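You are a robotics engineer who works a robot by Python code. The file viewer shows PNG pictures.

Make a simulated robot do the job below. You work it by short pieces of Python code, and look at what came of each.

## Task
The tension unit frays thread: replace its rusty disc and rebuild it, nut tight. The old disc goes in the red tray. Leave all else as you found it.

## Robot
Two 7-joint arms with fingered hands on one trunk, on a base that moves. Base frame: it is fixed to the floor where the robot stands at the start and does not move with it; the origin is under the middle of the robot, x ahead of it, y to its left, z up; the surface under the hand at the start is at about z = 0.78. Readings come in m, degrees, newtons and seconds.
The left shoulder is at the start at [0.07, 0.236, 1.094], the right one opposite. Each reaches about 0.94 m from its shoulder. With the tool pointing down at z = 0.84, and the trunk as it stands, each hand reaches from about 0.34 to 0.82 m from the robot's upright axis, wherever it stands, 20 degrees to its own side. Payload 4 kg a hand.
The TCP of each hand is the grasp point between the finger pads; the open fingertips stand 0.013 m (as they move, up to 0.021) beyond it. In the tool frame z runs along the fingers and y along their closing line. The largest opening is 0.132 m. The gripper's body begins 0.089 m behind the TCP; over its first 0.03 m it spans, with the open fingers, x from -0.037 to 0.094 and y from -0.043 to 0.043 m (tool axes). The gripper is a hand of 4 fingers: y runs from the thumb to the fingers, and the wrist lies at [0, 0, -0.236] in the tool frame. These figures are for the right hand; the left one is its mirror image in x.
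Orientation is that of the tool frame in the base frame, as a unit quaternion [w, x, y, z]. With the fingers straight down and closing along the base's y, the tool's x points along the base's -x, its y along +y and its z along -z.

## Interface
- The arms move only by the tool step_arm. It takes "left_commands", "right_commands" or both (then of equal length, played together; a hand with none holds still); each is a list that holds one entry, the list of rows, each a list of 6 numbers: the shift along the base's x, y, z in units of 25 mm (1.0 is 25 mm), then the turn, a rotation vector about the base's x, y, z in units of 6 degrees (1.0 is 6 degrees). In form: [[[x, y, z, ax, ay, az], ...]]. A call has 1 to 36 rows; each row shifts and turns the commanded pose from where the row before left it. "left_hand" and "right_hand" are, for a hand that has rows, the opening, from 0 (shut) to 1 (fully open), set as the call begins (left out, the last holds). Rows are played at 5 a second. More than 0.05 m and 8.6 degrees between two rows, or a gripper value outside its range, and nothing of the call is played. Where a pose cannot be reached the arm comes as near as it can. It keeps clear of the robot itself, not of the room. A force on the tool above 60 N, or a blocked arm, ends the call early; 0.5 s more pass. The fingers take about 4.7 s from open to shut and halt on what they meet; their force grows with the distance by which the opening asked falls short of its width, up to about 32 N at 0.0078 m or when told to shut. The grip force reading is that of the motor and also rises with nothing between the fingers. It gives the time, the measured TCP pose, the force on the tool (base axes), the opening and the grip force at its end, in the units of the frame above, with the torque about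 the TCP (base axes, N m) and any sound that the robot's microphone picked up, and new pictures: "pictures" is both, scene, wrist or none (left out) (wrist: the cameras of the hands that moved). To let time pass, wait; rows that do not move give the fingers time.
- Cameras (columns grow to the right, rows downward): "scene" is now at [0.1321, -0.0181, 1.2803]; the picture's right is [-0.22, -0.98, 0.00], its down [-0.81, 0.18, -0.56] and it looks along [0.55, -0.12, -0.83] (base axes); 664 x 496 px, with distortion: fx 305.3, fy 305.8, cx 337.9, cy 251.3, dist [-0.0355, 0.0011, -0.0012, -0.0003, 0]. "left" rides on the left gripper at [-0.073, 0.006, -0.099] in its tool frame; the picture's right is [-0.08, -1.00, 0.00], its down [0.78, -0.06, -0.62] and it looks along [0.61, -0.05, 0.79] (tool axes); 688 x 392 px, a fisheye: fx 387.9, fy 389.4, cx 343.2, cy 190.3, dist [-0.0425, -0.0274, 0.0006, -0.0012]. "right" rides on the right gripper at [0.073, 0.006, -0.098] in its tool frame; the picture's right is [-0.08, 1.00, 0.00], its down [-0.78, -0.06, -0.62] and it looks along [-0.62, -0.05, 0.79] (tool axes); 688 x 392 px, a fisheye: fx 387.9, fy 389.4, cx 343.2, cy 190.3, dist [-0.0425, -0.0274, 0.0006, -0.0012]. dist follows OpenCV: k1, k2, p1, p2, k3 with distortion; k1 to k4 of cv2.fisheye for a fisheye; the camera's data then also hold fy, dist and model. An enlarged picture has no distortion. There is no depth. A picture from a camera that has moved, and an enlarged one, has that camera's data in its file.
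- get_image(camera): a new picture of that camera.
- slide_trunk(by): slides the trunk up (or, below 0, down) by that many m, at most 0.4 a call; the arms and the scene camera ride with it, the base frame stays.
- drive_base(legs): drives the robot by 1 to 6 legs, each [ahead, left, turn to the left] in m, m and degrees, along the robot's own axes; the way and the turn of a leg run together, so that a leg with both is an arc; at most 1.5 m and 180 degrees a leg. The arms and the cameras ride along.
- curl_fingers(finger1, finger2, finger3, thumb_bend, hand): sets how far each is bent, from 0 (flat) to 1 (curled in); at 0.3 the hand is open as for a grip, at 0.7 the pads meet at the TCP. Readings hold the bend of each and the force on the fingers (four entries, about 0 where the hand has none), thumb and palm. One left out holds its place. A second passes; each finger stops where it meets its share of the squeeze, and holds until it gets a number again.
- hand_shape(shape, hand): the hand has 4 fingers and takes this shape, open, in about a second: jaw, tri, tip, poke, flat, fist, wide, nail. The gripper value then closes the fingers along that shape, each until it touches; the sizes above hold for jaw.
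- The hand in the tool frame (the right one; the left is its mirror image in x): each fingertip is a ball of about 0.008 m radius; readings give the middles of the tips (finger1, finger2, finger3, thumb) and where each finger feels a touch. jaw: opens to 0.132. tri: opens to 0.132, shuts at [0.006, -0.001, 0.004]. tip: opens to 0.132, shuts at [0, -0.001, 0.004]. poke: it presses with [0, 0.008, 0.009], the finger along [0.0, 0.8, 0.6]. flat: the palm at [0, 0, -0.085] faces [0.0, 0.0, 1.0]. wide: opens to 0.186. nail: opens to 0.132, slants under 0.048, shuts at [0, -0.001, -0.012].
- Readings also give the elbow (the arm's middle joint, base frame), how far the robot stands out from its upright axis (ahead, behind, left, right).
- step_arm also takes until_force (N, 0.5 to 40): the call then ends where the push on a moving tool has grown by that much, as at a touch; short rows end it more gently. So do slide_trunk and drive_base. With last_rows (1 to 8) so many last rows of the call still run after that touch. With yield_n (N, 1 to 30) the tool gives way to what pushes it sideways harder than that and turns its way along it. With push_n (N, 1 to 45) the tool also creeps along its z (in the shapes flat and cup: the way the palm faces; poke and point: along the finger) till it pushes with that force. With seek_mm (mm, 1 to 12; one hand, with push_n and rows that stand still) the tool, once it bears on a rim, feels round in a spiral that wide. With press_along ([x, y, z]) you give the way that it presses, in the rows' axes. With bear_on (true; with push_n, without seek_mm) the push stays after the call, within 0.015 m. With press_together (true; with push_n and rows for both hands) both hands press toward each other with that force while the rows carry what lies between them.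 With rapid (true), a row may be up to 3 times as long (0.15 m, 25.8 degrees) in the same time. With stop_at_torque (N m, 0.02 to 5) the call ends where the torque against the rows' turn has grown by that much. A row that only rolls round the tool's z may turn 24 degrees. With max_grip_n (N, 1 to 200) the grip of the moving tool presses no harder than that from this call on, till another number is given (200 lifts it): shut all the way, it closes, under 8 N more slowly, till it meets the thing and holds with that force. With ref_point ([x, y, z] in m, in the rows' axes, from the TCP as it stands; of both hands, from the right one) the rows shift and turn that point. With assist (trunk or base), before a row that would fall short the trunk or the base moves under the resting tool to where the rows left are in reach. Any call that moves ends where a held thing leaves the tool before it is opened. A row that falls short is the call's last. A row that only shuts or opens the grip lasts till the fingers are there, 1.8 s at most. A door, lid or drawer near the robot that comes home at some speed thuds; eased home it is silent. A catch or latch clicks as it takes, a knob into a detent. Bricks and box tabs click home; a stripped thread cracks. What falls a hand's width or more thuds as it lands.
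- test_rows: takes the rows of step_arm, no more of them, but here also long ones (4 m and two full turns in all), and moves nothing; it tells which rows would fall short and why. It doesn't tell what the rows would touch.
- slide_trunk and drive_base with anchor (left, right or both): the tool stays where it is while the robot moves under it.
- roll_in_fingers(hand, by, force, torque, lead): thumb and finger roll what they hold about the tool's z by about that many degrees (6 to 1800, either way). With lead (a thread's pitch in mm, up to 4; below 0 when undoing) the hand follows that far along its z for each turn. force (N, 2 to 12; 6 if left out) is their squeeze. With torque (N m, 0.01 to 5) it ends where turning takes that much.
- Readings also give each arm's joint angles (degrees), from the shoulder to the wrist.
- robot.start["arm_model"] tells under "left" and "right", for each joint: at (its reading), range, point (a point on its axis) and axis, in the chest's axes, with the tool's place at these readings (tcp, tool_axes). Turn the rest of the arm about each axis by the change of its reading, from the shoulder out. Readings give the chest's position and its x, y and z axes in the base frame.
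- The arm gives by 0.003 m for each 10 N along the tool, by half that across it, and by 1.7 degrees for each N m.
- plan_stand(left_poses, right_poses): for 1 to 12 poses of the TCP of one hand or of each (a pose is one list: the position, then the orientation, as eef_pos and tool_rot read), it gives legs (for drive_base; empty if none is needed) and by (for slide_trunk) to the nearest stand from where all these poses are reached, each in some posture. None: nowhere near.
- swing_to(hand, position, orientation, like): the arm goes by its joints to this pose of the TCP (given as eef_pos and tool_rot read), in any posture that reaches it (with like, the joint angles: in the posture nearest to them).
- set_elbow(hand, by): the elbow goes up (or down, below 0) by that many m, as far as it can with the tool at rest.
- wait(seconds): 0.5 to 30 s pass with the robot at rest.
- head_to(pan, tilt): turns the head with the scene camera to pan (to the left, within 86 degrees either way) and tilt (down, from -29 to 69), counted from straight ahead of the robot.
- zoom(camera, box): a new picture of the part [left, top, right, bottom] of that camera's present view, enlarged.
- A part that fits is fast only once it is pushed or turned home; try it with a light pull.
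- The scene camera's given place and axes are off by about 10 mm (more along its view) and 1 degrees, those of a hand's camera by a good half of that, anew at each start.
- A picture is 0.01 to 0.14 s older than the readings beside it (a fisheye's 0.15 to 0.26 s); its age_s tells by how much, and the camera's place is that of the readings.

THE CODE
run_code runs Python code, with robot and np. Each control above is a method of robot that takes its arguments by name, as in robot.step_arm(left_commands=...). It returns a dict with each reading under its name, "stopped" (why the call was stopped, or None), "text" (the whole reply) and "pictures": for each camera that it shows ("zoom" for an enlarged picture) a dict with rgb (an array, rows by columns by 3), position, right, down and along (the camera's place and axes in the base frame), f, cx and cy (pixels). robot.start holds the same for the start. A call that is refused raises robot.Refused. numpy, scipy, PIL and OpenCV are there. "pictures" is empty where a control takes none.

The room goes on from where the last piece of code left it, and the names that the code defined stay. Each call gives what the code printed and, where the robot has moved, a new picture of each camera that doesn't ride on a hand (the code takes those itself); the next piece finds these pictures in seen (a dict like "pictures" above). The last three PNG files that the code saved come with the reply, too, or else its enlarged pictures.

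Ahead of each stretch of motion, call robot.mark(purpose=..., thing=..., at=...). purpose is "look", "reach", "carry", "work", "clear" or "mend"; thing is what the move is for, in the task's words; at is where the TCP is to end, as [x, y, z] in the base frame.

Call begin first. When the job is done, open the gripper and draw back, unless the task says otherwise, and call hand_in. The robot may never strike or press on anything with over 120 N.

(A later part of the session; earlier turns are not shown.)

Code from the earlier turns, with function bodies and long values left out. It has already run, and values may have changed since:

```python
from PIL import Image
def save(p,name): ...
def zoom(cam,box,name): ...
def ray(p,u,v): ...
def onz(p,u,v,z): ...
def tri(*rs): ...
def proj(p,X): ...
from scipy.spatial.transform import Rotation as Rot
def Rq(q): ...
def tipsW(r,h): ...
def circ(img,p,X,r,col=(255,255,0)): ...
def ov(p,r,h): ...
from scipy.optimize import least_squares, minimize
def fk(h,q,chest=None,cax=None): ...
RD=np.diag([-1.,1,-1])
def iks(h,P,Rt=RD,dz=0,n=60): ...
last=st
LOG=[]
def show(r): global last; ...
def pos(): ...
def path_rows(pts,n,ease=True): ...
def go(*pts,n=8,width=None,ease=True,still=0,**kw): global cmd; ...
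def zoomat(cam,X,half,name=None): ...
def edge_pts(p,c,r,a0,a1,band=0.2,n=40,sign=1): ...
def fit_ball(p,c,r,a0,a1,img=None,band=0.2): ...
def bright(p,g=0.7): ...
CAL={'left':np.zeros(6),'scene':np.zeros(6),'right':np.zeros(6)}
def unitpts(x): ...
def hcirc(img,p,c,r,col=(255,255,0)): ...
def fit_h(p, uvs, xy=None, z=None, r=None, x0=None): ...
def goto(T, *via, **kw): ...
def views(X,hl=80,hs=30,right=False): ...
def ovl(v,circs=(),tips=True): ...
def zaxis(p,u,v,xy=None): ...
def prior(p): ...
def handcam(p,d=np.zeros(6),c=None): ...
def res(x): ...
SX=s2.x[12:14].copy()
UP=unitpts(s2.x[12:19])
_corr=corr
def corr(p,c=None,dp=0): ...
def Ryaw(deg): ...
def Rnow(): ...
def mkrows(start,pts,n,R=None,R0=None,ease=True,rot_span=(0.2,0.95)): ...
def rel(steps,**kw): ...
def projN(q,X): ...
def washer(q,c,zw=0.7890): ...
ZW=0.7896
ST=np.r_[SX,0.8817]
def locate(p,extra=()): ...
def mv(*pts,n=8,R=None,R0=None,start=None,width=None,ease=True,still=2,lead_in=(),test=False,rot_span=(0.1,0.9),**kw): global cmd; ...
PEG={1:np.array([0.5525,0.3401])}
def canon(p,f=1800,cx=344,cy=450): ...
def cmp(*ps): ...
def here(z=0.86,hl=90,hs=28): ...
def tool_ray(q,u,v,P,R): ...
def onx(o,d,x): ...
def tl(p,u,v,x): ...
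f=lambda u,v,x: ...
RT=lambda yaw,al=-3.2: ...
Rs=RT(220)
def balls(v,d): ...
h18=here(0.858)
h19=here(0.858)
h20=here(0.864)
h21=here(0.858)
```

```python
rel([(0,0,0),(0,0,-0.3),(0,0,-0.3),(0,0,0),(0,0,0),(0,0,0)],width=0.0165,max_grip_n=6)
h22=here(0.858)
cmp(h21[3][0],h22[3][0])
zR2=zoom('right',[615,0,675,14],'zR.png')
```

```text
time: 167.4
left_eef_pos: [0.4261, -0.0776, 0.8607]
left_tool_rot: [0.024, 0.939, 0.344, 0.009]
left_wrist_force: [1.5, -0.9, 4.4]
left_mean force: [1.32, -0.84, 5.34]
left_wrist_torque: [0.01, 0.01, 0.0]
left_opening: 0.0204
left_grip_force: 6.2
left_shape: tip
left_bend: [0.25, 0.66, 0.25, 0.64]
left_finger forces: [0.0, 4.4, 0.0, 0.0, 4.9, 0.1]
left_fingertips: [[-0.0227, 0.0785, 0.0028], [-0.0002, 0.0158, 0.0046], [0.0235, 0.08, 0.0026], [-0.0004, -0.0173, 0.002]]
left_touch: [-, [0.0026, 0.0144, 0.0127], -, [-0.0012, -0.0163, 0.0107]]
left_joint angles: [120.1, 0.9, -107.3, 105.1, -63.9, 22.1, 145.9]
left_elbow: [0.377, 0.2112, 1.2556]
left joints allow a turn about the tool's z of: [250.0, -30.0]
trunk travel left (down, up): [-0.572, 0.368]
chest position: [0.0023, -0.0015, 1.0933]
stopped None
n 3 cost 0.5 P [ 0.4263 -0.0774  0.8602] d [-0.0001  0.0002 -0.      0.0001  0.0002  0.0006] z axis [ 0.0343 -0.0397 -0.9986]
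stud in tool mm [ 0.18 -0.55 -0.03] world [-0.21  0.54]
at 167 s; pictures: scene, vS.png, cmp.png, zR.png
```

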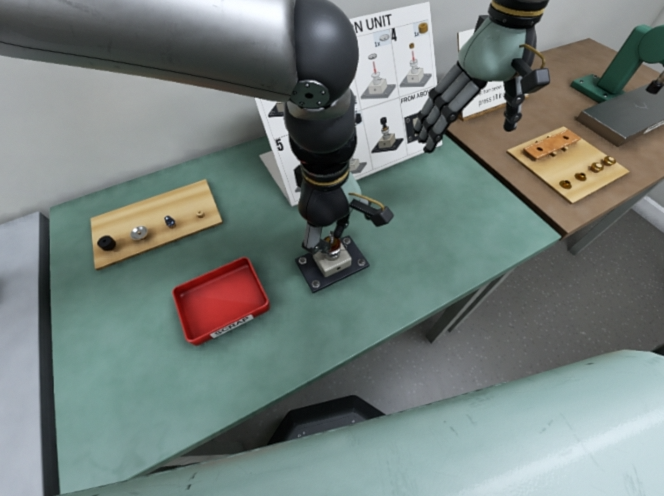

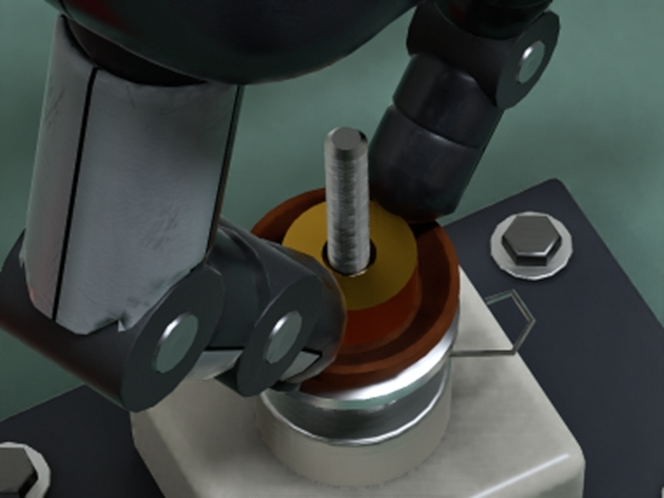

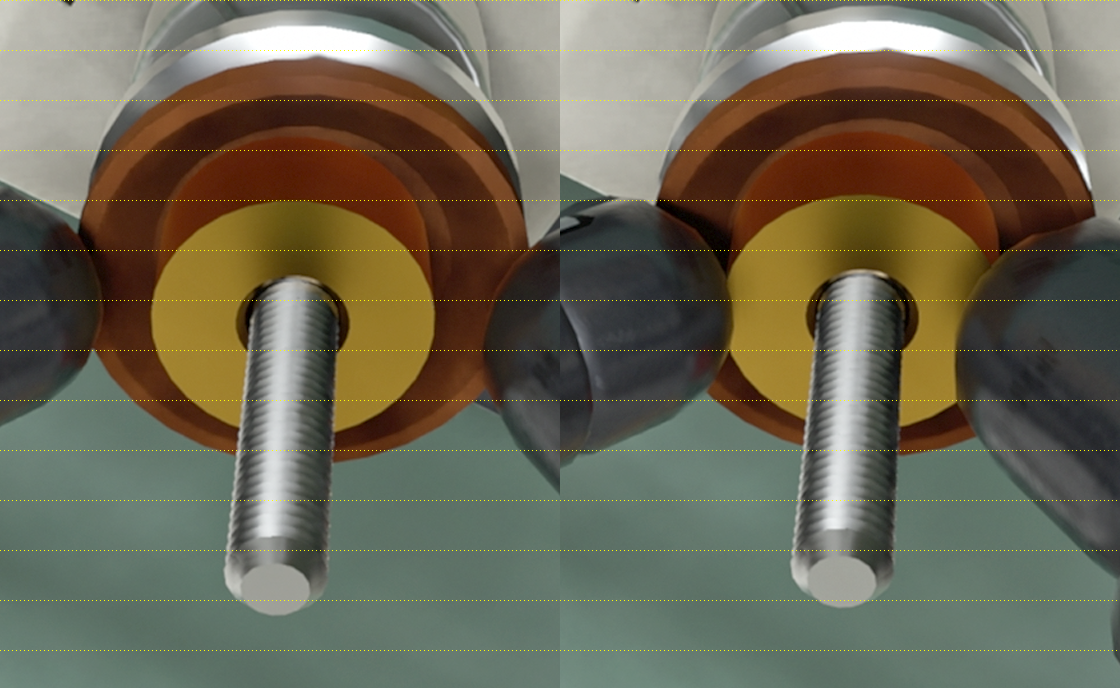

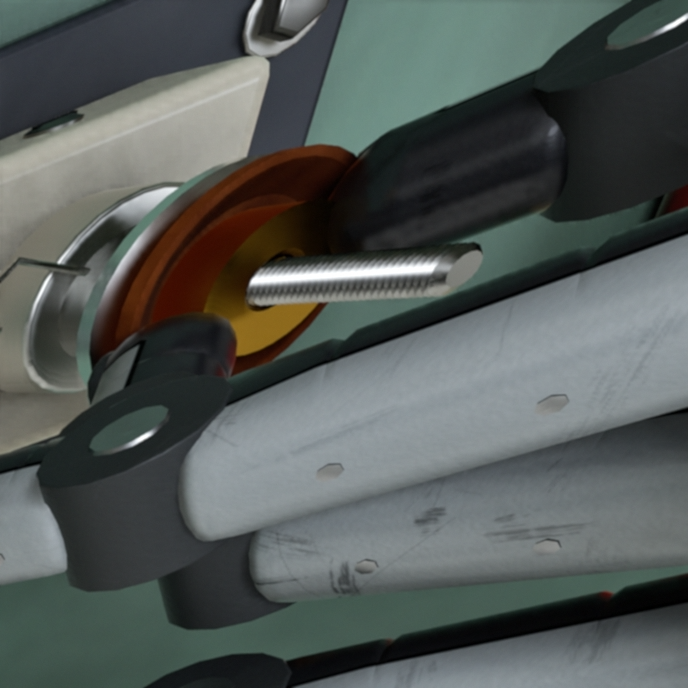

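```python
def Rlean(h,psi,phi,al=0):
    # fingers point toward azimuth psi, leaned phi from straight down, camera on top
    if h=='left': return Ryaw(psi)@Rot.from_euler('y',-phi,degrees=True).as_matrix()@Rot.from_euler('z',al,degrees=True).as_matrix()
    return Ryaw(psi-180)@Rot.from_euler('y',phi,degrees=True).as_matrix()@Rot.from_euler('z',al,degrees=True).as_matrix()
def rows_to(h,way,n=1):
    P=np.array(last[h+'_eef_pos']);R=Rq(last[h+'_tool_rot']); rows=[]
    for P2,R2 in way:
        rv=np.degrees(Rot.from_matrix(R2@R.T).as_rotvec())/6; rows+=[(np.r_[(np.array(P2)-P)/0.025,rv]/n).tolist()]*n; P=np.array(P2);R=R2
    return rows
for psi in (45,65,90,110):
    R=Rlean('right',psi,78); G=np.r_[SX,0.856]
    print('right',psi,R[:,2],R[:,0],robot.test_rows(right_commands=[rows_to('right',[(G-0.08*R[:,2]+[0,0,0.04],R),(G+[0,0,0.04],R),(G,R)],6)])['text'])
for psi in (250,270,285):
    R=Rlean('left',psi,70); G=np.r_[SX,0.856]
    print('left',psi,robot.test_rows(left_commands=[rows_to('left',[(G+[0,0,0.04],R),(G,R),(G+[0,0,0.06],R),(np.r_[PEG[1],0.825],Rlean('left',300,70))],6)])['text'])
for psi in (65,90):
    print(psi)
    for q in iks('right',np.r_[SX,0.856],Rlean('right',psi,78),n=14): print(q.round(0),fk('right',q)[2][3].round(2))
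```

```text
right 45 [ 0.6917  0.6917 -0.2079] [0.147  0.147  0.9781] right hand would fall short: row 5, 6, 7, 8, 9, 10, 11, 12, 13, 14, 15, 16, 17, 18 (row 5: joint 4 at its end (1 is at the shoulder); short by 0.015 m and 9.0 degrees; the last pose is in reach with the trunk moved by 0.05 m; with assist the robot looks for a place from which the rows are in reach)
right fingertips at the last pose, as now bent (base frame): [[0.483, -0.121, 0.877], [0.48, -0.124, 0.855], [0.476, -0.128, 0.832], [0.374, -0.019, 0.855]]
right 65 [ 0.4134  0.8865 -0.2079] [0.0879 0.1884 0.9781] every row is in reach
right fingertips at the last pose, as now bent (base frame): [[0.495, -0.098, 0.877], [0.493, -0.102, 0.855], [0.491, -0.107, 0.832], [0.358, -0.04, 0.855]]
right 90 [-0.      0.9781 -0.2079] [-0.      0.2079  0.9781] every row is in reach
right fingertips at the last pose, as now bent (base frame): [[0.498, -0.066, 0.877], [0.498, -0.07, 0.855], [0.498, -0.075, 0.832], [0.349, -0.071, 0.855]]
right 110 [-0.3345  0.9192 -0.2079] [-0.0711  0.1954  0.9781] right hand would fall short: row 17, 18 (row 17: joint 1, 7 at its end (1 is at the shoulder); short by 0.007 m and 0.0 degrees; another posture of the arm reaches the last pose; with assist the robot looks for a place from which the rows are in reach)
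right fingertips at the last pose, as now bent (base frame): [[0.49, -0.04, 0.877], [0.492, -0.045, 0.855], [0.493, -0.049, 0.832], [0.352, -0.097, 0.855]]
left 250 every row is in reach
left fingertips at the last pose, as now bent (base frame): [[0.626, 0.371, 0.842], [0.569, 0.345, 0.82], [0.62, 0.385, 0.799], [0.539, 0.33, 0.821]]
left 270 every row is in reach
left fingertips at the last pose, as now bent (base frame): [[0.626, 0.371, 0.842], [0.569, 0.345, 0.82], [0.62, 0.385, 0.799], [0.539, 0.33, 0.821]]
left 285 every row is in reach
left fingertips at the last pose, as now bent (base frame): [[0.626, 0.371, 0.842], [0.569, 0.345, 0.82], [0.619, 0.385, 0.799], [0.539, 0.33, 0.821]]
65
[-11.  47.  -2. 135. -43.   4. 139.] [ 0.06 -0.49  0.86]
90
[-65. 130.  15. 119.  36.  33. 162.] [ 0.29 -0.5   1.17]
at 167 s; pictures: scene
```

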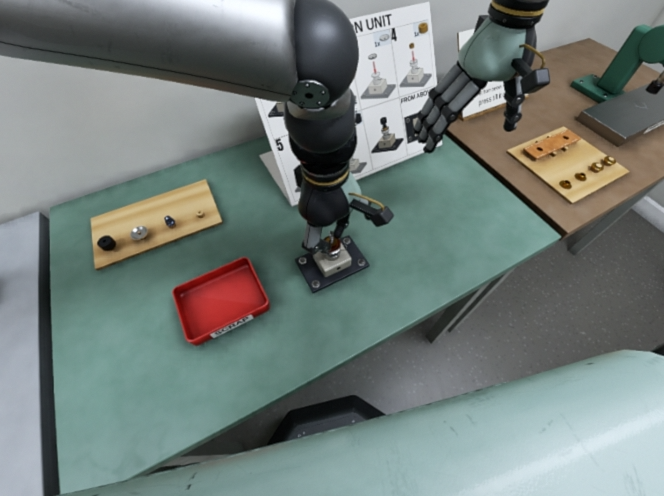

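```python
SHOW='left'
def show(r):
    global last
    last=r; LOG.append(r); other='right' if SHOW=='left' else 'left'
    for l in r['text'].split('\n'):
        if not l.startswith((other,'stands','head','chest','robot x','trunk','left joints','right joints','left_elbow','left_bend','right_bend','left_shape','right_shape')): print(l)
def rpos(): return np.array(last['right_eef_pos'],float)
robot.mark(purpose='clear',thing='brass sleeve (left hand makes room)',at=[0.43,0.065,0.93])
rel([(0,0,1),(0,0,1),(0,0,0),(0,0,2),(0,0,6),(0,0,10),(0,0,12)],width=0.043)
SHOW='right'
robot.mark(purpose='reach',thing='brass sleeve, side-on with the right hand',at=[float(SX[0]),float(SX[1])-0.0045,0.856])
show(robot.hand_shape(shape='tip',hand='right'))
RR=Rlean('right',80,80,1.7); GR=np.r_[SX,0.870]-RR@[0,0,0.0045]
lr=mkrows(pos(),[pos()+[0,0,0.035],[0.43,0.065,0.93]],10,Ryaw(220),Rs)
rr=mkrows(rpos(),[GR-0.08*RR[:,2]+[0,0,0.045],GR+[0,0,0.03],GR],28,RR,RD,rot_span=(0,0.85))+[[0]*6]*3
lr+= [[0]*6]*(len(rr)-len(lr))
print(np.abs(np.linalg.norm(np.array(rr)[:,3:],axis=1)).max()*6)
t=robot.test_rows(left_commands=[lr],right_commands=[rr])['text']; print(t)
assert 'every row is in reach' in t
r=robot.step_arm(left_commands=[lr],right_commands=[rr],right_hand=0.034/0.132); show(r); print(r['stopped'],pos())
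wR1=zoomat('right',[*SX,0.83],190,'w.png')
vR1=zoomat('right',[*SX,0.868],120,'vR.png')
sR1=zoomat('scene',[SX[0]+0.007,SX[1]+0.003,0.86],45,'vS.png')
```

```text
time: 169.3
left_eef_pos: [0.4246, -0.0772, 0.8903]
left_tool_rot: [0.024, 0.939, 0.344, 0.009]
left_wrist_force: [-0.4, 1.0, -0.6]
left_wrist_torque: [0.0, -0.02, 0.01]
left_opening: 0.0436
left_grip_force: 0.0
left_finger forces: [0.0, 0.0, 0.0, 0.1, 0.0, 0.0]
left_fingertips: [[-0.0233, 0.1028, -0.0117], [-0.0003, 0.0291, 0.0049], [0.0225, 0.1021, -0.0114], [-0.0008, -0.0307, 0.0043]]
left_joint angles: [122.8, 1.7, -104.8, 104.5, -66.1, 25.7, 145.1]
stopped None
time: 170.2
right_eef_pos: [0.4932, -0.314, 0.9918]
right_tool_rot: [-0.001, 0.0, 1.0, 0.0]
right_wrist_force: [0.8, 0.1, 0.7]
right_wrist_torque: [-0.02, -0.02, -0.03]
right_opening: 0.1321
right_grip_force: 0.1
right_finger forces: [0.0, 0.1, 0.1, 0.0, 0.0, 0.0]
right_fingertips: [[0.0234, 0.0995, -0.0099], [0.0005, 0.0737, 0.0046], [-0.0226, 0.0997, -0.01], [0.0002, -0.0759, 0.0036]]
right_joint angles: [-22.1, 146.3, 26.9, 108.1, -61.7, 44.5, 55.0]
right_elbow: [0.2073, -0.4156, 1.3578]
8.04497543590044
every row is in reach
left fingertips at the last pose, as now bent (base frame): [[0.481, -0.028, 0.941], [0.451, 0.042, 0.924], [0.515, 0.002, 0.94], [0.412, 0.089, 0.926]]
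right fingertips at the last pose, as now bent (base frame): [[0.521, -0.103, 0.892], [0.497, -0.088, 0.868], [0.519, -0.111, 0.847], [0.349, -0.062, 0.873]]
time: 177.3
right_eef_pos: [0.4235, -0.0798, 0.8707]
right_tool_rot: [-0.421, 0.593, 0.485, 0.486]
right_wrist_force: [0.5, 0.5, 0.3]
right_mean force: [0.1, 0.0, 0.02]
right_wrist_torque: [0.03, -0.04, -0.02]
right_opening: 0.0356
right_grip_force: 0.0
right_finger forces: [0.1, 0.1, 0.1, 0.1, 0.0, 0.0]
right_fingertips: [[0.023, 0.101, -0.011], [-0.0001, 0.0253, 0.0044], [-0.0226, 0.101, -0.0111], [0.0002, -0.0259, 0.0029]]
right_joint angles: [-63.8, 118.2, 19.3, 127.7, 27.3, 24.3, 158.8]
right_elbow: [0.2392, -0.536, 1.1431]
None [0.4315 0.0642 0.9303]
at 177 s; pictures: scene, w.png, vR.png, vS.png
```

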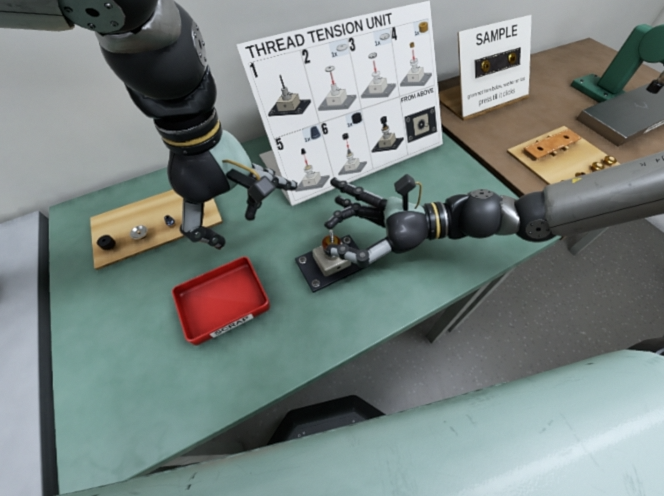

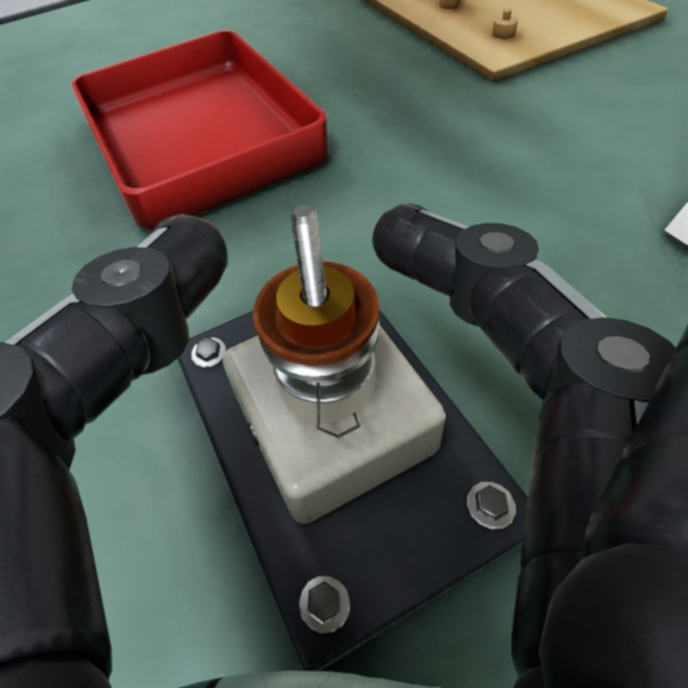

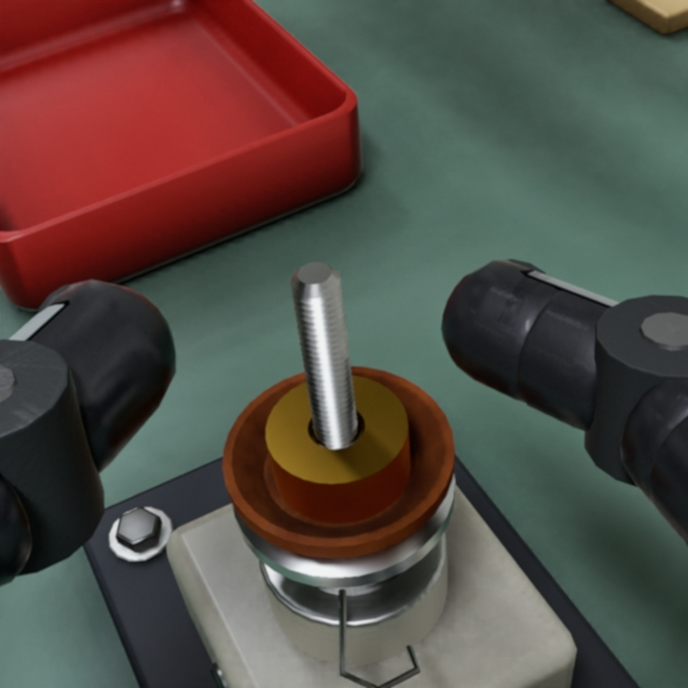

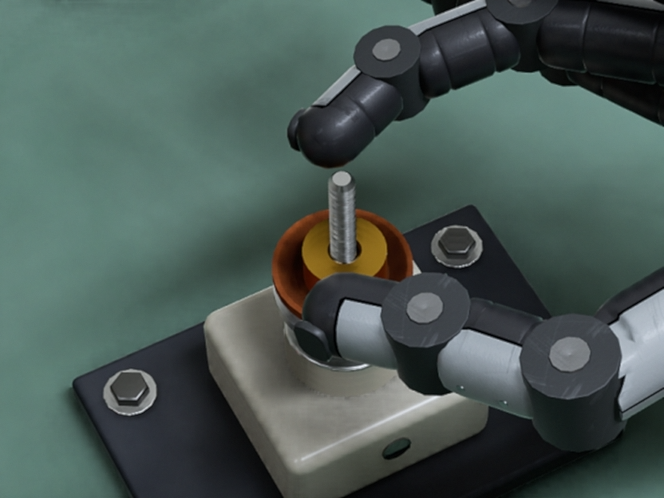

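```python
def pnp(p,extra=(),c0=None,sp=0.005,sr=0.01,auto=True):
    c0=CAL[p['cam']].copy() if c0 is None else c0; c=c0.copy(); ob=list(extra)
    for it in range(3):
        if it>0 or not extra:
            q=_corr(p,c); ob=list(extra)
            for P in UP[:4]:
                w=washer(q,P) if auto else None
                if w is not None: ob.append((p,np.r_[P[:2],ZW],proj(q,np.r_[w[:2],ZW])))
        def f(c): return np.r_[np.concatenate([(proj(_corr(pp,c),X)-np.array(uv))/0.7 for pp,X,uv in ob]),(c-c0)[:3]/sp,(c-c0)[3:]/sr]
        ss=least_squares(f,c,x_scale=0.001); c=ss.x
    print(p['cam'],'n',len(ob),'cost',round(ss.cost,1),c); return c
cR=pnp(wR1,[(wR1,UP[1],(207,346)),(wR1,UP[3],(323,599)),(wR1,UP[2],(492.5,499.5)),(vR1,ST,(315,274)),(vR1,UP[1],(138,523))])
cS=pnp(sR1,[(sR1,UP[0],(129,386)),(sR1,UP[2],(456.5,239)),(sR1,ST,(342,179.5))],sp=0.001,sr=0.002)
a=_corr(vR1,cR); b=_corr(sR1,cS)
i1=bright(vR1); i2=bright(sR1)
fR=fit_ball(a,(505,325),63,110,255,i1,0.12); tR=fit_ball(a,(100,355),74,-60,30,i1,0.12); fS2=fit_ball(b,(328,136),31,70,150,i2,0.15)
print(fR,tR,fS2)
T=tipsW(last,'right'); print('read',T[1],T[3])
print('finger',tri(ray(a,*fR[:2]),ray(b,*fS2[:2])),'thumb',tri(ray(a,*tR[:2]),ray(b,342,312)))
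aw=_corr(wR1,cR); Rr=Rq(last['right_tool_rot'])
for nm,ua,ub,tp in (('fDIP',(497,242),(386,49),[0.0079,0.041,-0.0108]),('tDIP',(120,271),(424,307),[0.0107,-0.0335,-0.0166])):
    X,e=tri(ray(aw,*ua),ray(b,*ub)); print(nm,X,e,'-> tcp',X-Rr@tp)
Image.fromarray(np.hstack([i1,np.pad(i2,((0,190),(0,0),(0,0)))])).save('i1.png')
```

```text
right n 7 cost 5.3 [ 0.0025  0.0008 -0.0029  0.0066 -0.0069 -0.0049]
scene n 5 cost 1.7 [-0.0003 -0.0005 -0.002  -0.0182  0.0071  0.0029]
[504.3011 324.5138   0.06  ] [102.4497 355.8803   0.0695] [329.0618 135.3839   0.0142]
read [ 0.4491 -0.08    0.8691] [ 0.3985 -0.0724  0.8711]
finger (array([ 0.4489, -0.0786,  0.8687]), [9.135087324418052e-05, 9.135087324401623e-05]) thumb (array([ 0.3984, -0.071 ,  0.8706]), [0.0004083510207583908, 0.0004083510207583928])
fDIP [ 0.4622 -0.0953  0.8796] [6.767352231112827e-05, 6.767352231125988e-05] -> tcp [ 0.4232 -0.0789  0.8711]
tDIP [ 0.3874 -0.0864  0.8841] [4.2184425368963104e-05, 4.2184425368917445e-05] -> tcp [ 0.4225 -0.0779  0.8697]
at 177 s; pictures: i1.png
```

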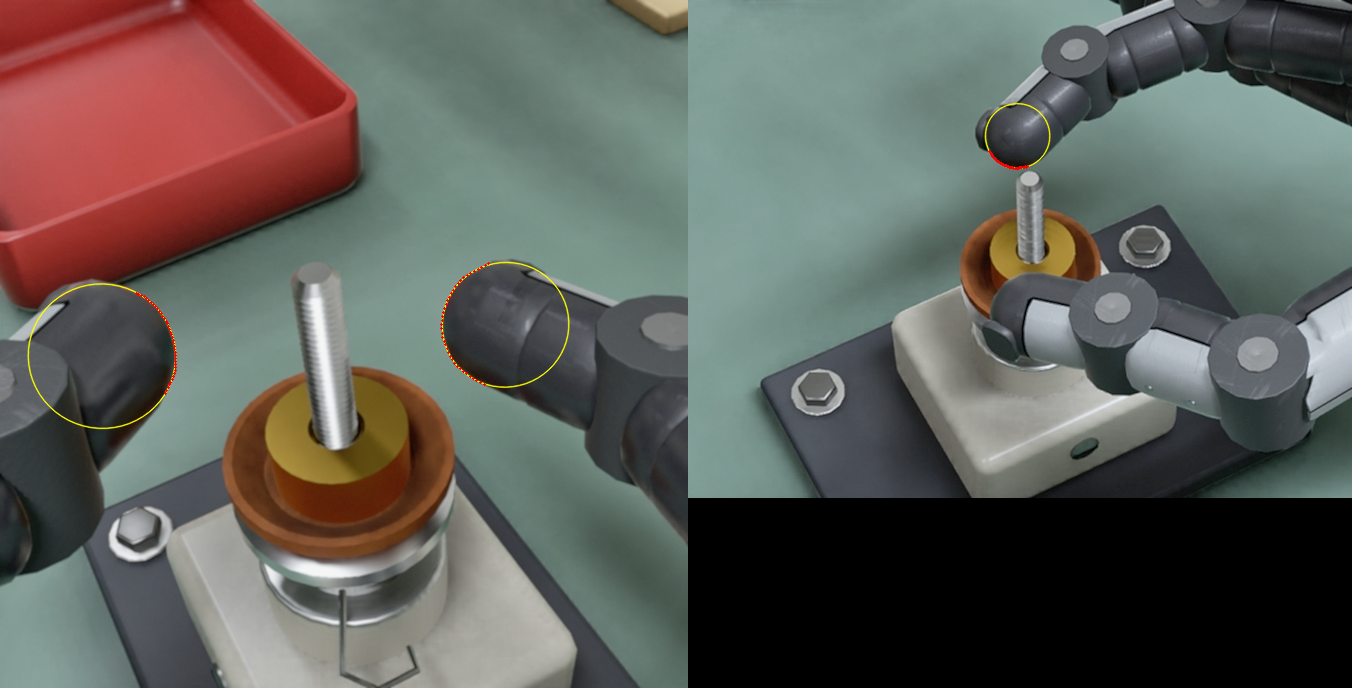

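```python
CAL['right']=cR.copy()
def Aof(q): return np.array([q['right'],q['down'],q['along']]).T
PC=Aof(a).T@(np.array([0.4243,-0.0749,0.86965])-a['position'])
def rrel(steps,**kw):
    rows=[[float(x)/25 for x in s_]+[0,0,0] for s_ in steps]
    if 'width' in kw: kw['right_hand']=float(np.clip(kw.pop('width')/0.132,0,1))
    r=robot.step_arm(right_commands=[rows],**kw); show(r); print('stopped',r['stopped']); return r
def rhere(z=0.858,hr=90,hs=30):
    w=zoomat('right',[*SX,0.825],190); c=pnp(w,sp=0.0008,sr=0.002); q=_corr(w,c); X=q['position']+Aof(q)@PC
    v=zoomat('right',[*SX,z],hr,'vR.png'); s_=zoomat('scene',[SX[0]+0.007,SX[1]+0.003,z+0.002],hs,'vS.png')
    print('pinch',X,'to stud mm',((SX-X[:2])*1000).round(2)); return w,c,v,s_,X
rrel([(0.6,-0.7,-1.5),(0.8,-0.9,-3),(0.4,-0.4,-3),(0,0,-2.5),(0,0,-1),(0,0,0),(0,0,0)],width=0.025)
g1=rhere()
```

```text
time: 178.7
right_eef_pos: [0.4252, -0.0817, 0.8604]
right_tool_rot: [-0.421, 0.592, 0.484, 0.487]
right_wrist_force: [0.1, -0.1, 0.5]
right_mean force: [-0.23, -0.2, 0.29]
right_wrist_torque: [-0.02, 0.02, 0.0]
right_opening: 0.0251
right_grip_force: 0.0
right_finger forces: [0.1, 0.0, 0.0, 0.0, 0.1, 0.0]
right_fingertips: [[0.0228, 0.0996, -0.0104], [-0.0001, 0.0198, 0.0046], [-0.0238, 0.0994, -0.0095], [0.0005, -0.0219, 0.0044]]
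right_joint angles: [-66.1, 119.7, 18.9, 126.0, 29.7, 24.6, 158.3]
right_elbow: [0.2481, -0.5333, 1.141]
stopped None
right n 2 cost 1.6 [ 0.0013  0.0009 -0.003   0.0065 -0.0077 -0.0038]
pinch [ 0.4259 -0.0761  0.859 ] to stud mm [ 0.19 -0.8 ]
at 179 s; pictures: scene, vR.png, vS.png
```

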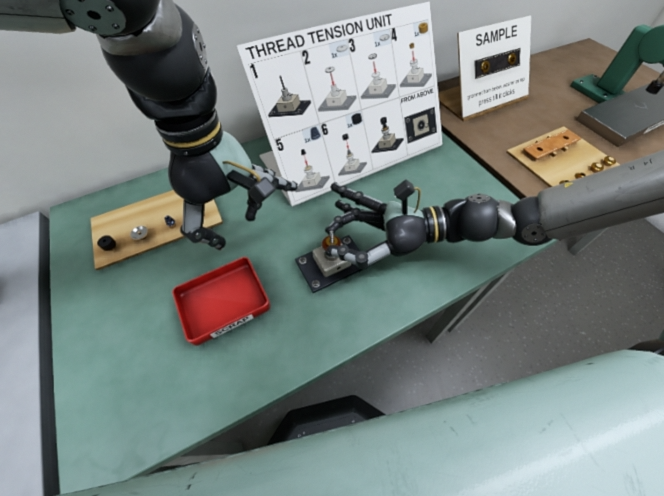

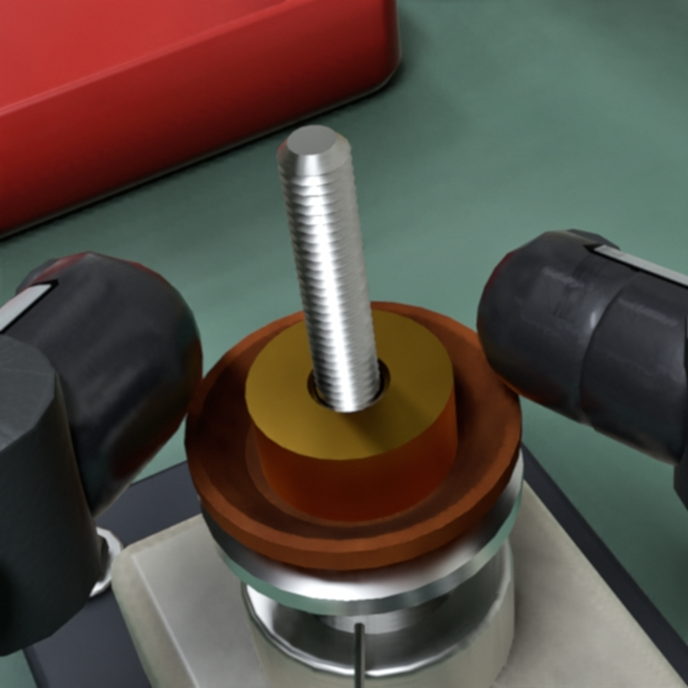

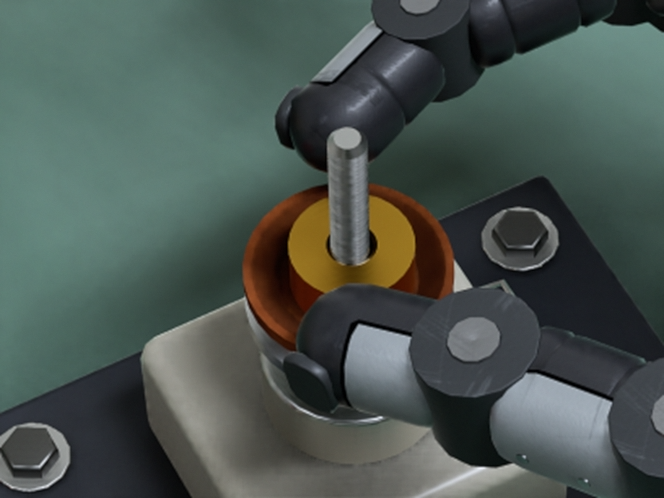

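```python
rrel([(0.1,-0.5,-1.5),(0.1,-0.3,-1.5),(0,0,-1.1),(0,0,-0.9),(0,0,0)])
rrel([(0,0,0)]*4,width=0,max_grip_n=6)
g2=rhere()
```

```text
time: 179.8
right_eef_pos: [0.4251, -0.0825, 0.8557]
right_tool_rot: [-0.422, 0.591, 0.486, 0.487]
right_wrist_force: [0.4, -0.7, 0.8]
right_wrist_torque: [0.0, -0.01, 0.01]
right_opening: 0.0255
right_grip_force: 0.0
right_finger forces: [0.0, 0.8, 0.0, 0.0, 0.1, 0.0]
right_fingertips: [[0.0228, 0.0996, -0.0104], [0.0, 0.0215, 0.0046], [-0.0238, 0.0994, -0.0095], [0.0005, -0.0219, 0.0044]]
right_touch: [-, [-0.006, 0.0171, 0.0061], -, -]
right_joint angles: [-66.7, 120.7, 18.0, 125.5, 31.3, 24.6, 158.1]
right_elbow: [0.2519, -0.5302, 1.1415]
stopped None
time: 181.5
right_eef_pos: [0.424, -0.082, 0.8559]
right_tool_rot: [-0.422, 0.591, 0.485, 0.487]
right_wrist_force: [-0.5, -0.3, 3.6]
right_mean force: [0.14, -0.09, 2.39]
right_wrist_torque: [-0.03, 0.01, 0.0]
right_opening: 0.0167
right_grip_force: 5.8
right_finger forces: [0.0, 5.1, 0.1, 0.0, 4.9, 0.0]
right_fingertips: [[0.023, 0.0824, 0.0013], [-0.0007, 0.0153, 0.0043], [-0.0229, 0.0896, -0.0012], [-0.0002, -0.0174, 0.0032]]
right_touch: [-, [-0.0024, 0.0101, 0.0046], -, [-0.0041, -0.0112, 0.0039]]
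right_joint angles: [-66.6, 120.7, 18.0, 125.5, 31.3, 24.7, 158.2]
right_elbow: [0.2517, -0.5266, 1.14]
stopped None
right n 1 cost 3.0 [ 0.0009  0.0014 -0.0031  0.0059 -0.0084 -0.0041]
pinch [ 0.4254 -0.0769  0.8559] to stud mm [0.72 0.01]
at 182 s; pictures: scene, vR.png, vS.png
```

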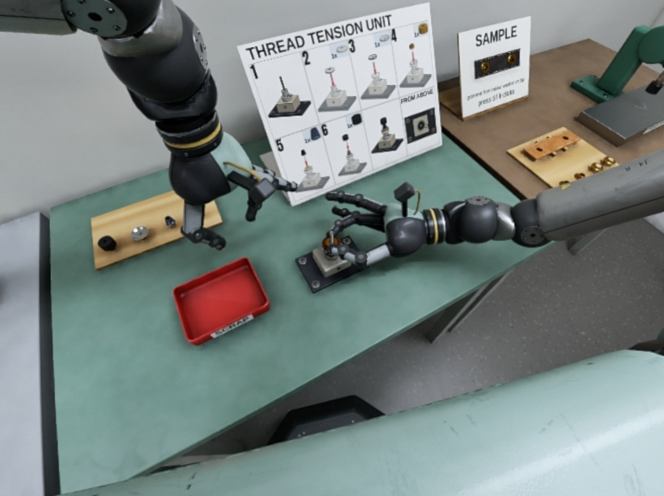

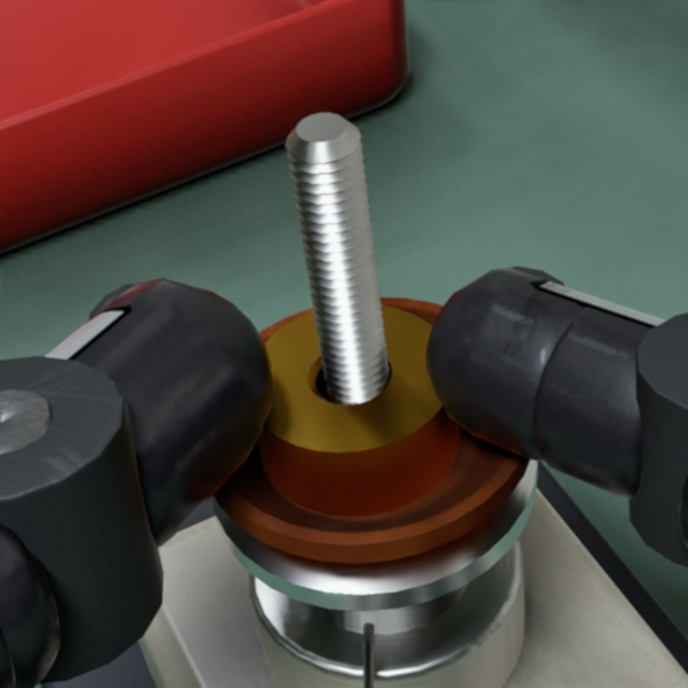

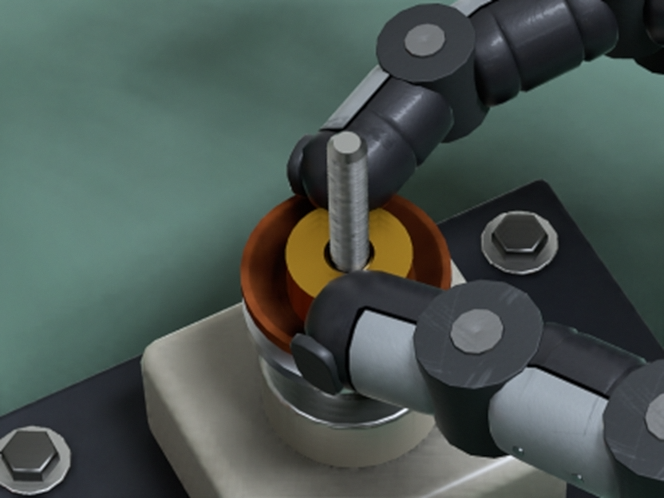

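```python
rrel([(0.2,0,-1),(0,0,-1),(0,0,-1),(0,0,-0.5),(0,0,0)],until_force=8)
g3=rhere()
robot.mark(purpose='carry',thing='brass sleeve off the stud, held aside',at=[0.41,-0.26,0.90])
rrel([(0,0,2),(0,0,2),(0,0,2.5),(0,0,3),(0,0,3),(0,0,2.5),(0,0,0),(0,0,0)])
g4=rhere(0.866)
cmp(g3[2],g4[2])
```

```text
time: 183.0
right_eef_pos: [0.4253, -0.0825, 0.8567]
right_tool_rot: [-0.423, 0.59, 0.484, 0.488]
right_wrist_force: [-0.3, 0.0, 2.8]
right_wrist_torque: [0.03, -0.01, -0.02]
right_opening: 0.017
right_grip_force: 6.2
right_finger forces: [0.1, 5.0, 0.1, 0.1, 5.4, 0.0]
right_fingertips: [[0.0228, 0.0782, 0.004], [-0.0002, 0.0138, 0.0037], [-0.0236, 0.0838, 0.0018], [-0.0002, -0.0174, 0.0032]]
right_touch: [-, [-0.0019, 0.0099, 0.0047], -, [-0.0041, -0.0111, 0.0041]]
right_joint angles: [-65.8, 122.5, 15.8, 125.2, 34.2, 24.7, 159.0]
right_elbow: [0.2594, -0.5241, 1.1465]
stopped in row 5 (right hand): the force on the tool changed by as much as was asked; the commanded pose now lies on the row's line, as far along as the tool got
stopped stopped in row 5 (right hand): the force on the tool changed by as much as was asked; the commanded pose now lies on the row's line, as far along as the tool got
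right n 1 cost 2.1 [ 0.0011  0.0007 -0.0028  0.0068 -0.0083 -0.0042]
pinch [ 0.426  -0.0766  0.8558] to stud mm [ 0.15 -0.25]
time: 184.3
right_eef_pos: [0.4249, -0.0816, 0.8686]
right_tool_rot: [-0.423, 0.59, 0.485, 0.488]
right_wrist_force: [-1.4, 0.4, 0.3]
right_wrist_torque: [0.0, 0.01, -0.01]
right_opening: 0.0111
right_grip_force: 0.0
right_finger forces: [0.1, 0.0, 0.0, 0.0, 0.0, 0.0]
right_fingertips: [[0.0236, 0.0938, -0.004], [-0.0002, 0.0112, 0.0041], [-0.0227, 0.0954, -0.0059], [0.0007, -0.0133, 0.0028]]
right_joint angles: [-63.1, 121.7, 15.3, 126.5, 32.9, 24.5, 159.8]
right_elbow: [0.2519, -0.5261, 1.1527]
stopped in row 6 (right hand): the held thing left the tool; the commanded pose is now the measured one
stopped stopped in row 6 (right hand): the held thing left the tool; the commanded pose is now the measured one
right n 1 cost 1.3 [ 0.0015  0.0012 -0.003   0.0062 -0.008  -0.0043]
pinch [ 0.426  -0.0767  0.8682] to stud mm [ 0.14 -0.21]
at 184 s; pictures: scene, vR.png, vS.png, cmp.png
```

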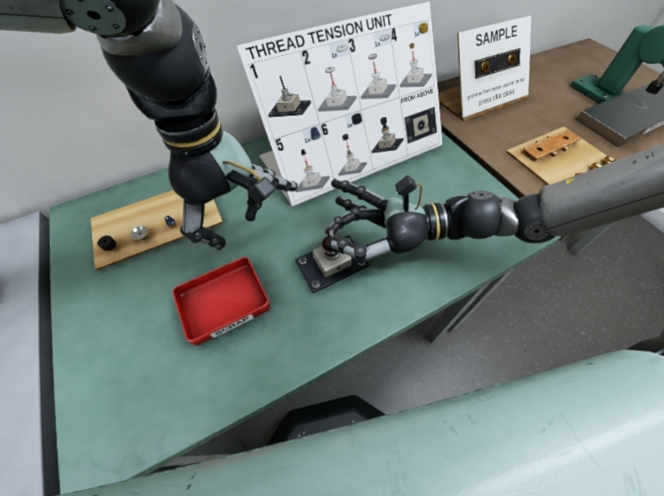

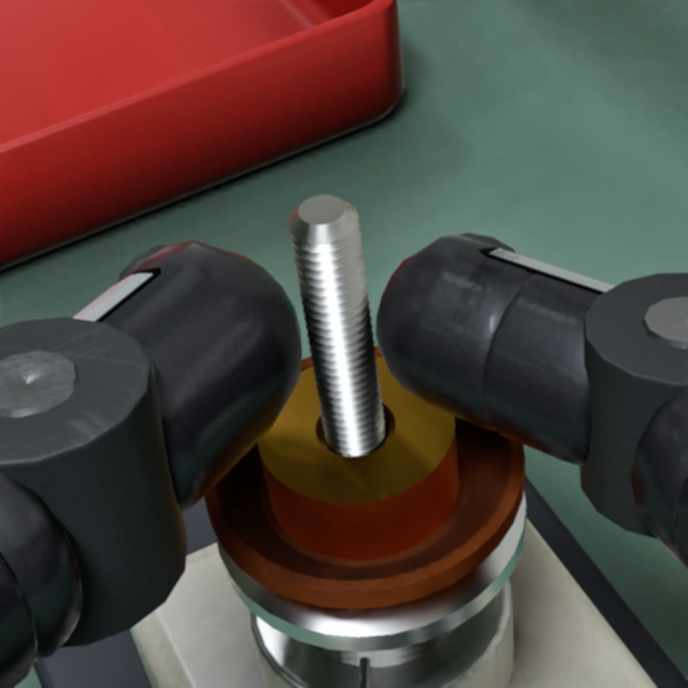

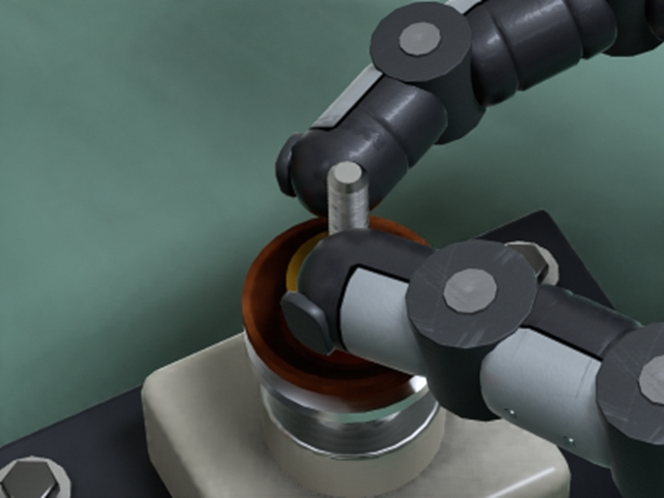

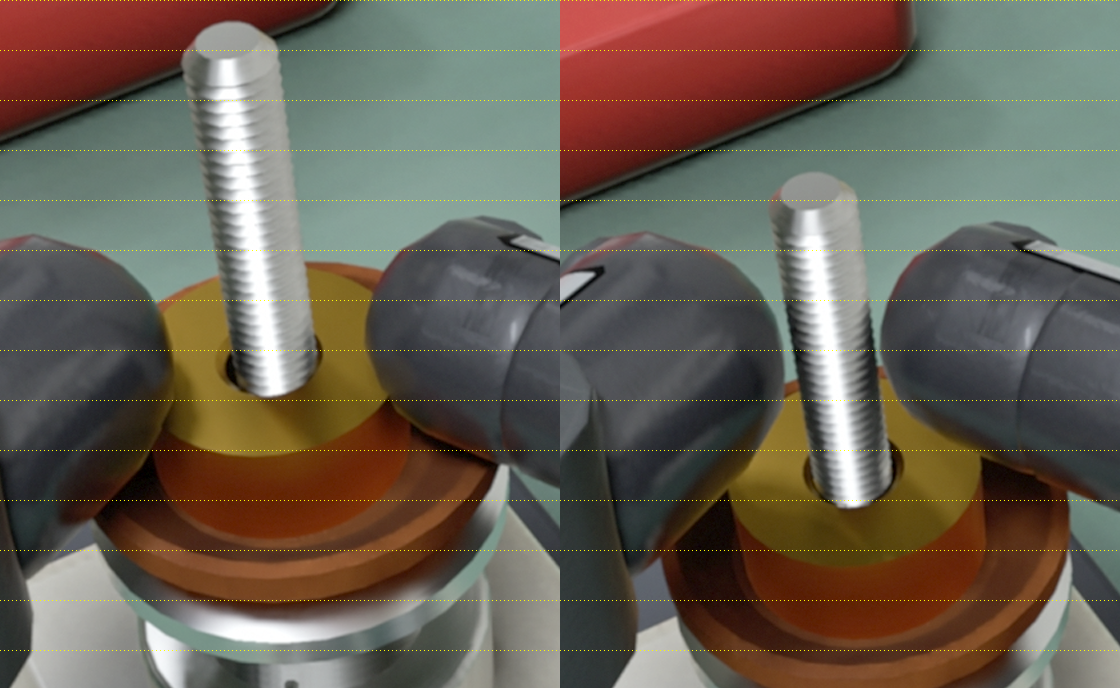

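```python
robot.mark(purpose='mend',thing='brass sleeve (press pads down, then pinch)',at=[0.4253,-0.082,0.854])
rv=(RR[:,2]*(-1.4)/6/3).tolist()
rows=[[0,0,0,0,0,0],[0,0,-1/25]+rv,[0,0,-2.5/25]+rv,[0,0,-3.5/25]+rv]+[[0,0,-d/25,0,0,0] for d in (3.5,3,2,1.5,1,0,0,0)]
r=robot.step_arm(right_commands=[rows],right_hand=0.024/0.132); show(r); print(r['stopped'])
g5=rhere()
```

```text
time: 187.8
right_eef_pos: [0.4257, -0.0822, 0.8504]
right_tool_rot: [-0.416, 0.583, 0.491, 0.497]
right_wrist_force: [-0.8, 0.2, 2.9]
right_mean force: [-0.73, 0.04, 3.64]
right_wrist_torque: [0.03, -0.02, 0.04]
right_opening: 0.0274
right_grip_force: 6.3
right_finger forces: [0.1, 6.2, 0.1, 0.1, 6.6, 0.1]
right_fingertips: [[0.0231, 0.0899, -0.003], [0.0, 0.0208, 0.0057], [-0.0225, 0.0913, -0.003], [-0.0003, -0.0229, 0.0035]]
right_touch: [-, [-0.0019, 0.0156, 0.0051], -, [-0.0017, -0.0158, 0.0047]]
right_joint angles: [-66.2, 125.6, 13.1, 124.4, 38.8, 23.9, 158.0]
right_elbow: [0.2706, -0.5148, 1.1513]
None
right n 2 cost 1.4 [ 0.0014  0.001  -0.0031  0.0063 -0.0076 -0.004 ]
pinch [ 0.4266 -0.0763  0.8503] to stud mm [-0.45 -0.61]
at 188 s; pictures: scene, vR.png, vS.png
```

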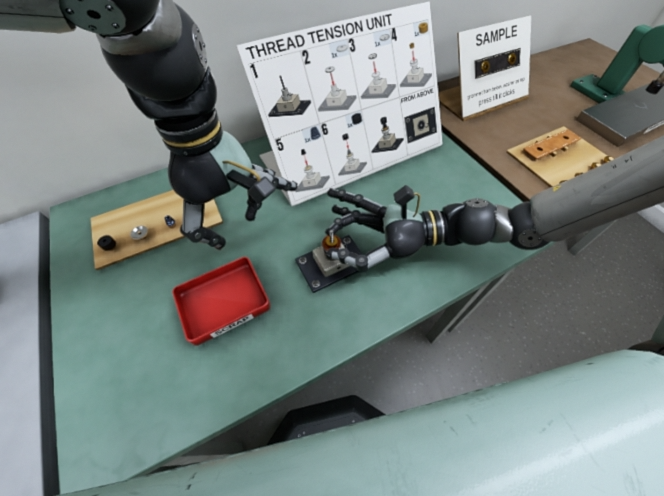

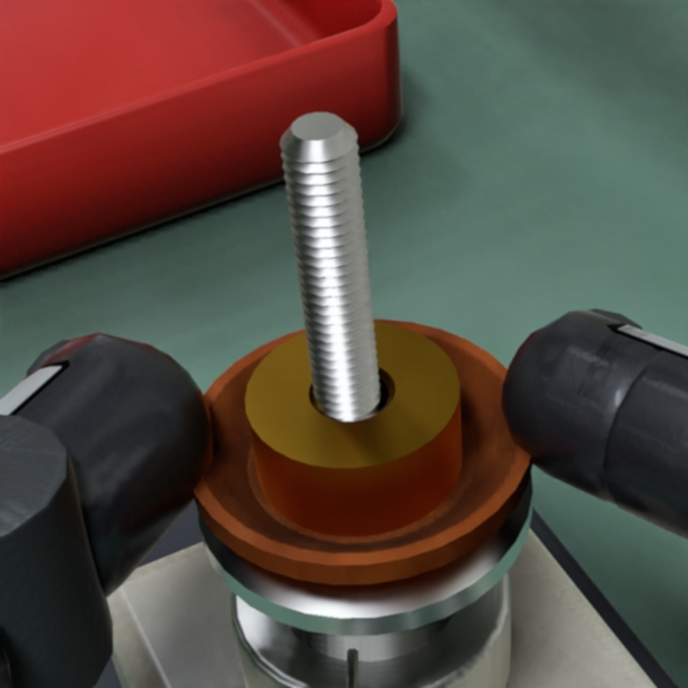

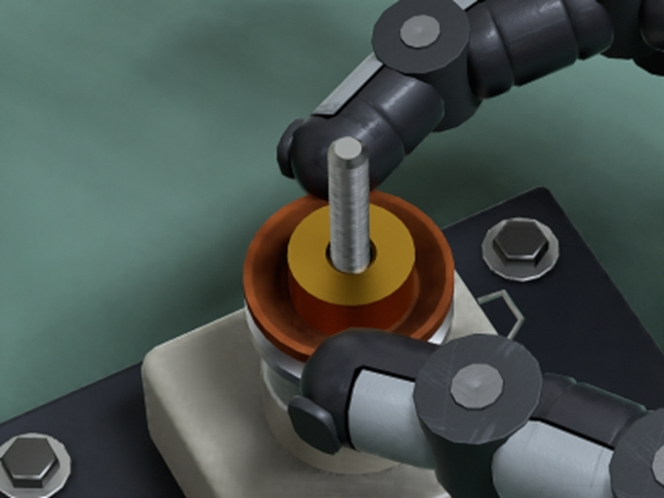

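```python
rrel([(-0.3,-0.3,1.5),(0,-0.2,1.5),(0,0,1.5),(0,0,1),(0,0,0),(0,0,0),(0,0,0)])
g6=rhere()
cmp(g5[2],g6[2])
```

```text
time: 189.7
right_eef_pos: [0.425, -0.0815, 0.8573]
right_tool_rot: [-0.415, 0.585, 0.491, 0.495]
right_wrist_force: [-1.1, -0.4, 2.5]
right_mean force: [-0.76, -0.24, 2.51]
right_wrist_torque: [0.03, 0.01, 0.01]
right_opening: 0.0197
right_grip_force: 1.1
right_finger forces: [0.1, 1.2, 0.0, 0.0, 2.0, 0.0]
right_fingertips: [[0.0227, 0.0969, -0.0068], [-0.0003, 0.0159, 0.004], [-0.0228, 0.0971, -0.0069], [0.0, -0.0206, 0.0039]]
right_touch: [-, [-0.0056, 0.0144, 0.0046], -, [-0.008, -0.0157, 0.0059]]
right_joint angles: [-64.7, 125.1, 12.7, 125.1, 38.1, 24.0, 158.3]
right_elbow: [0.2668, -0.5178, 1.1507]
stopped None
right n 2 cost 0.8 [ 0.0018  0.0008 -0.0024  0.0067 -0.0076 -0.0043]
pinch [ 0.4259 -0.0773  0.8561] to stud mm [0.2  0.39]
at 190 s; pictures: scene, vR.png, vS.png, cmp.png
```

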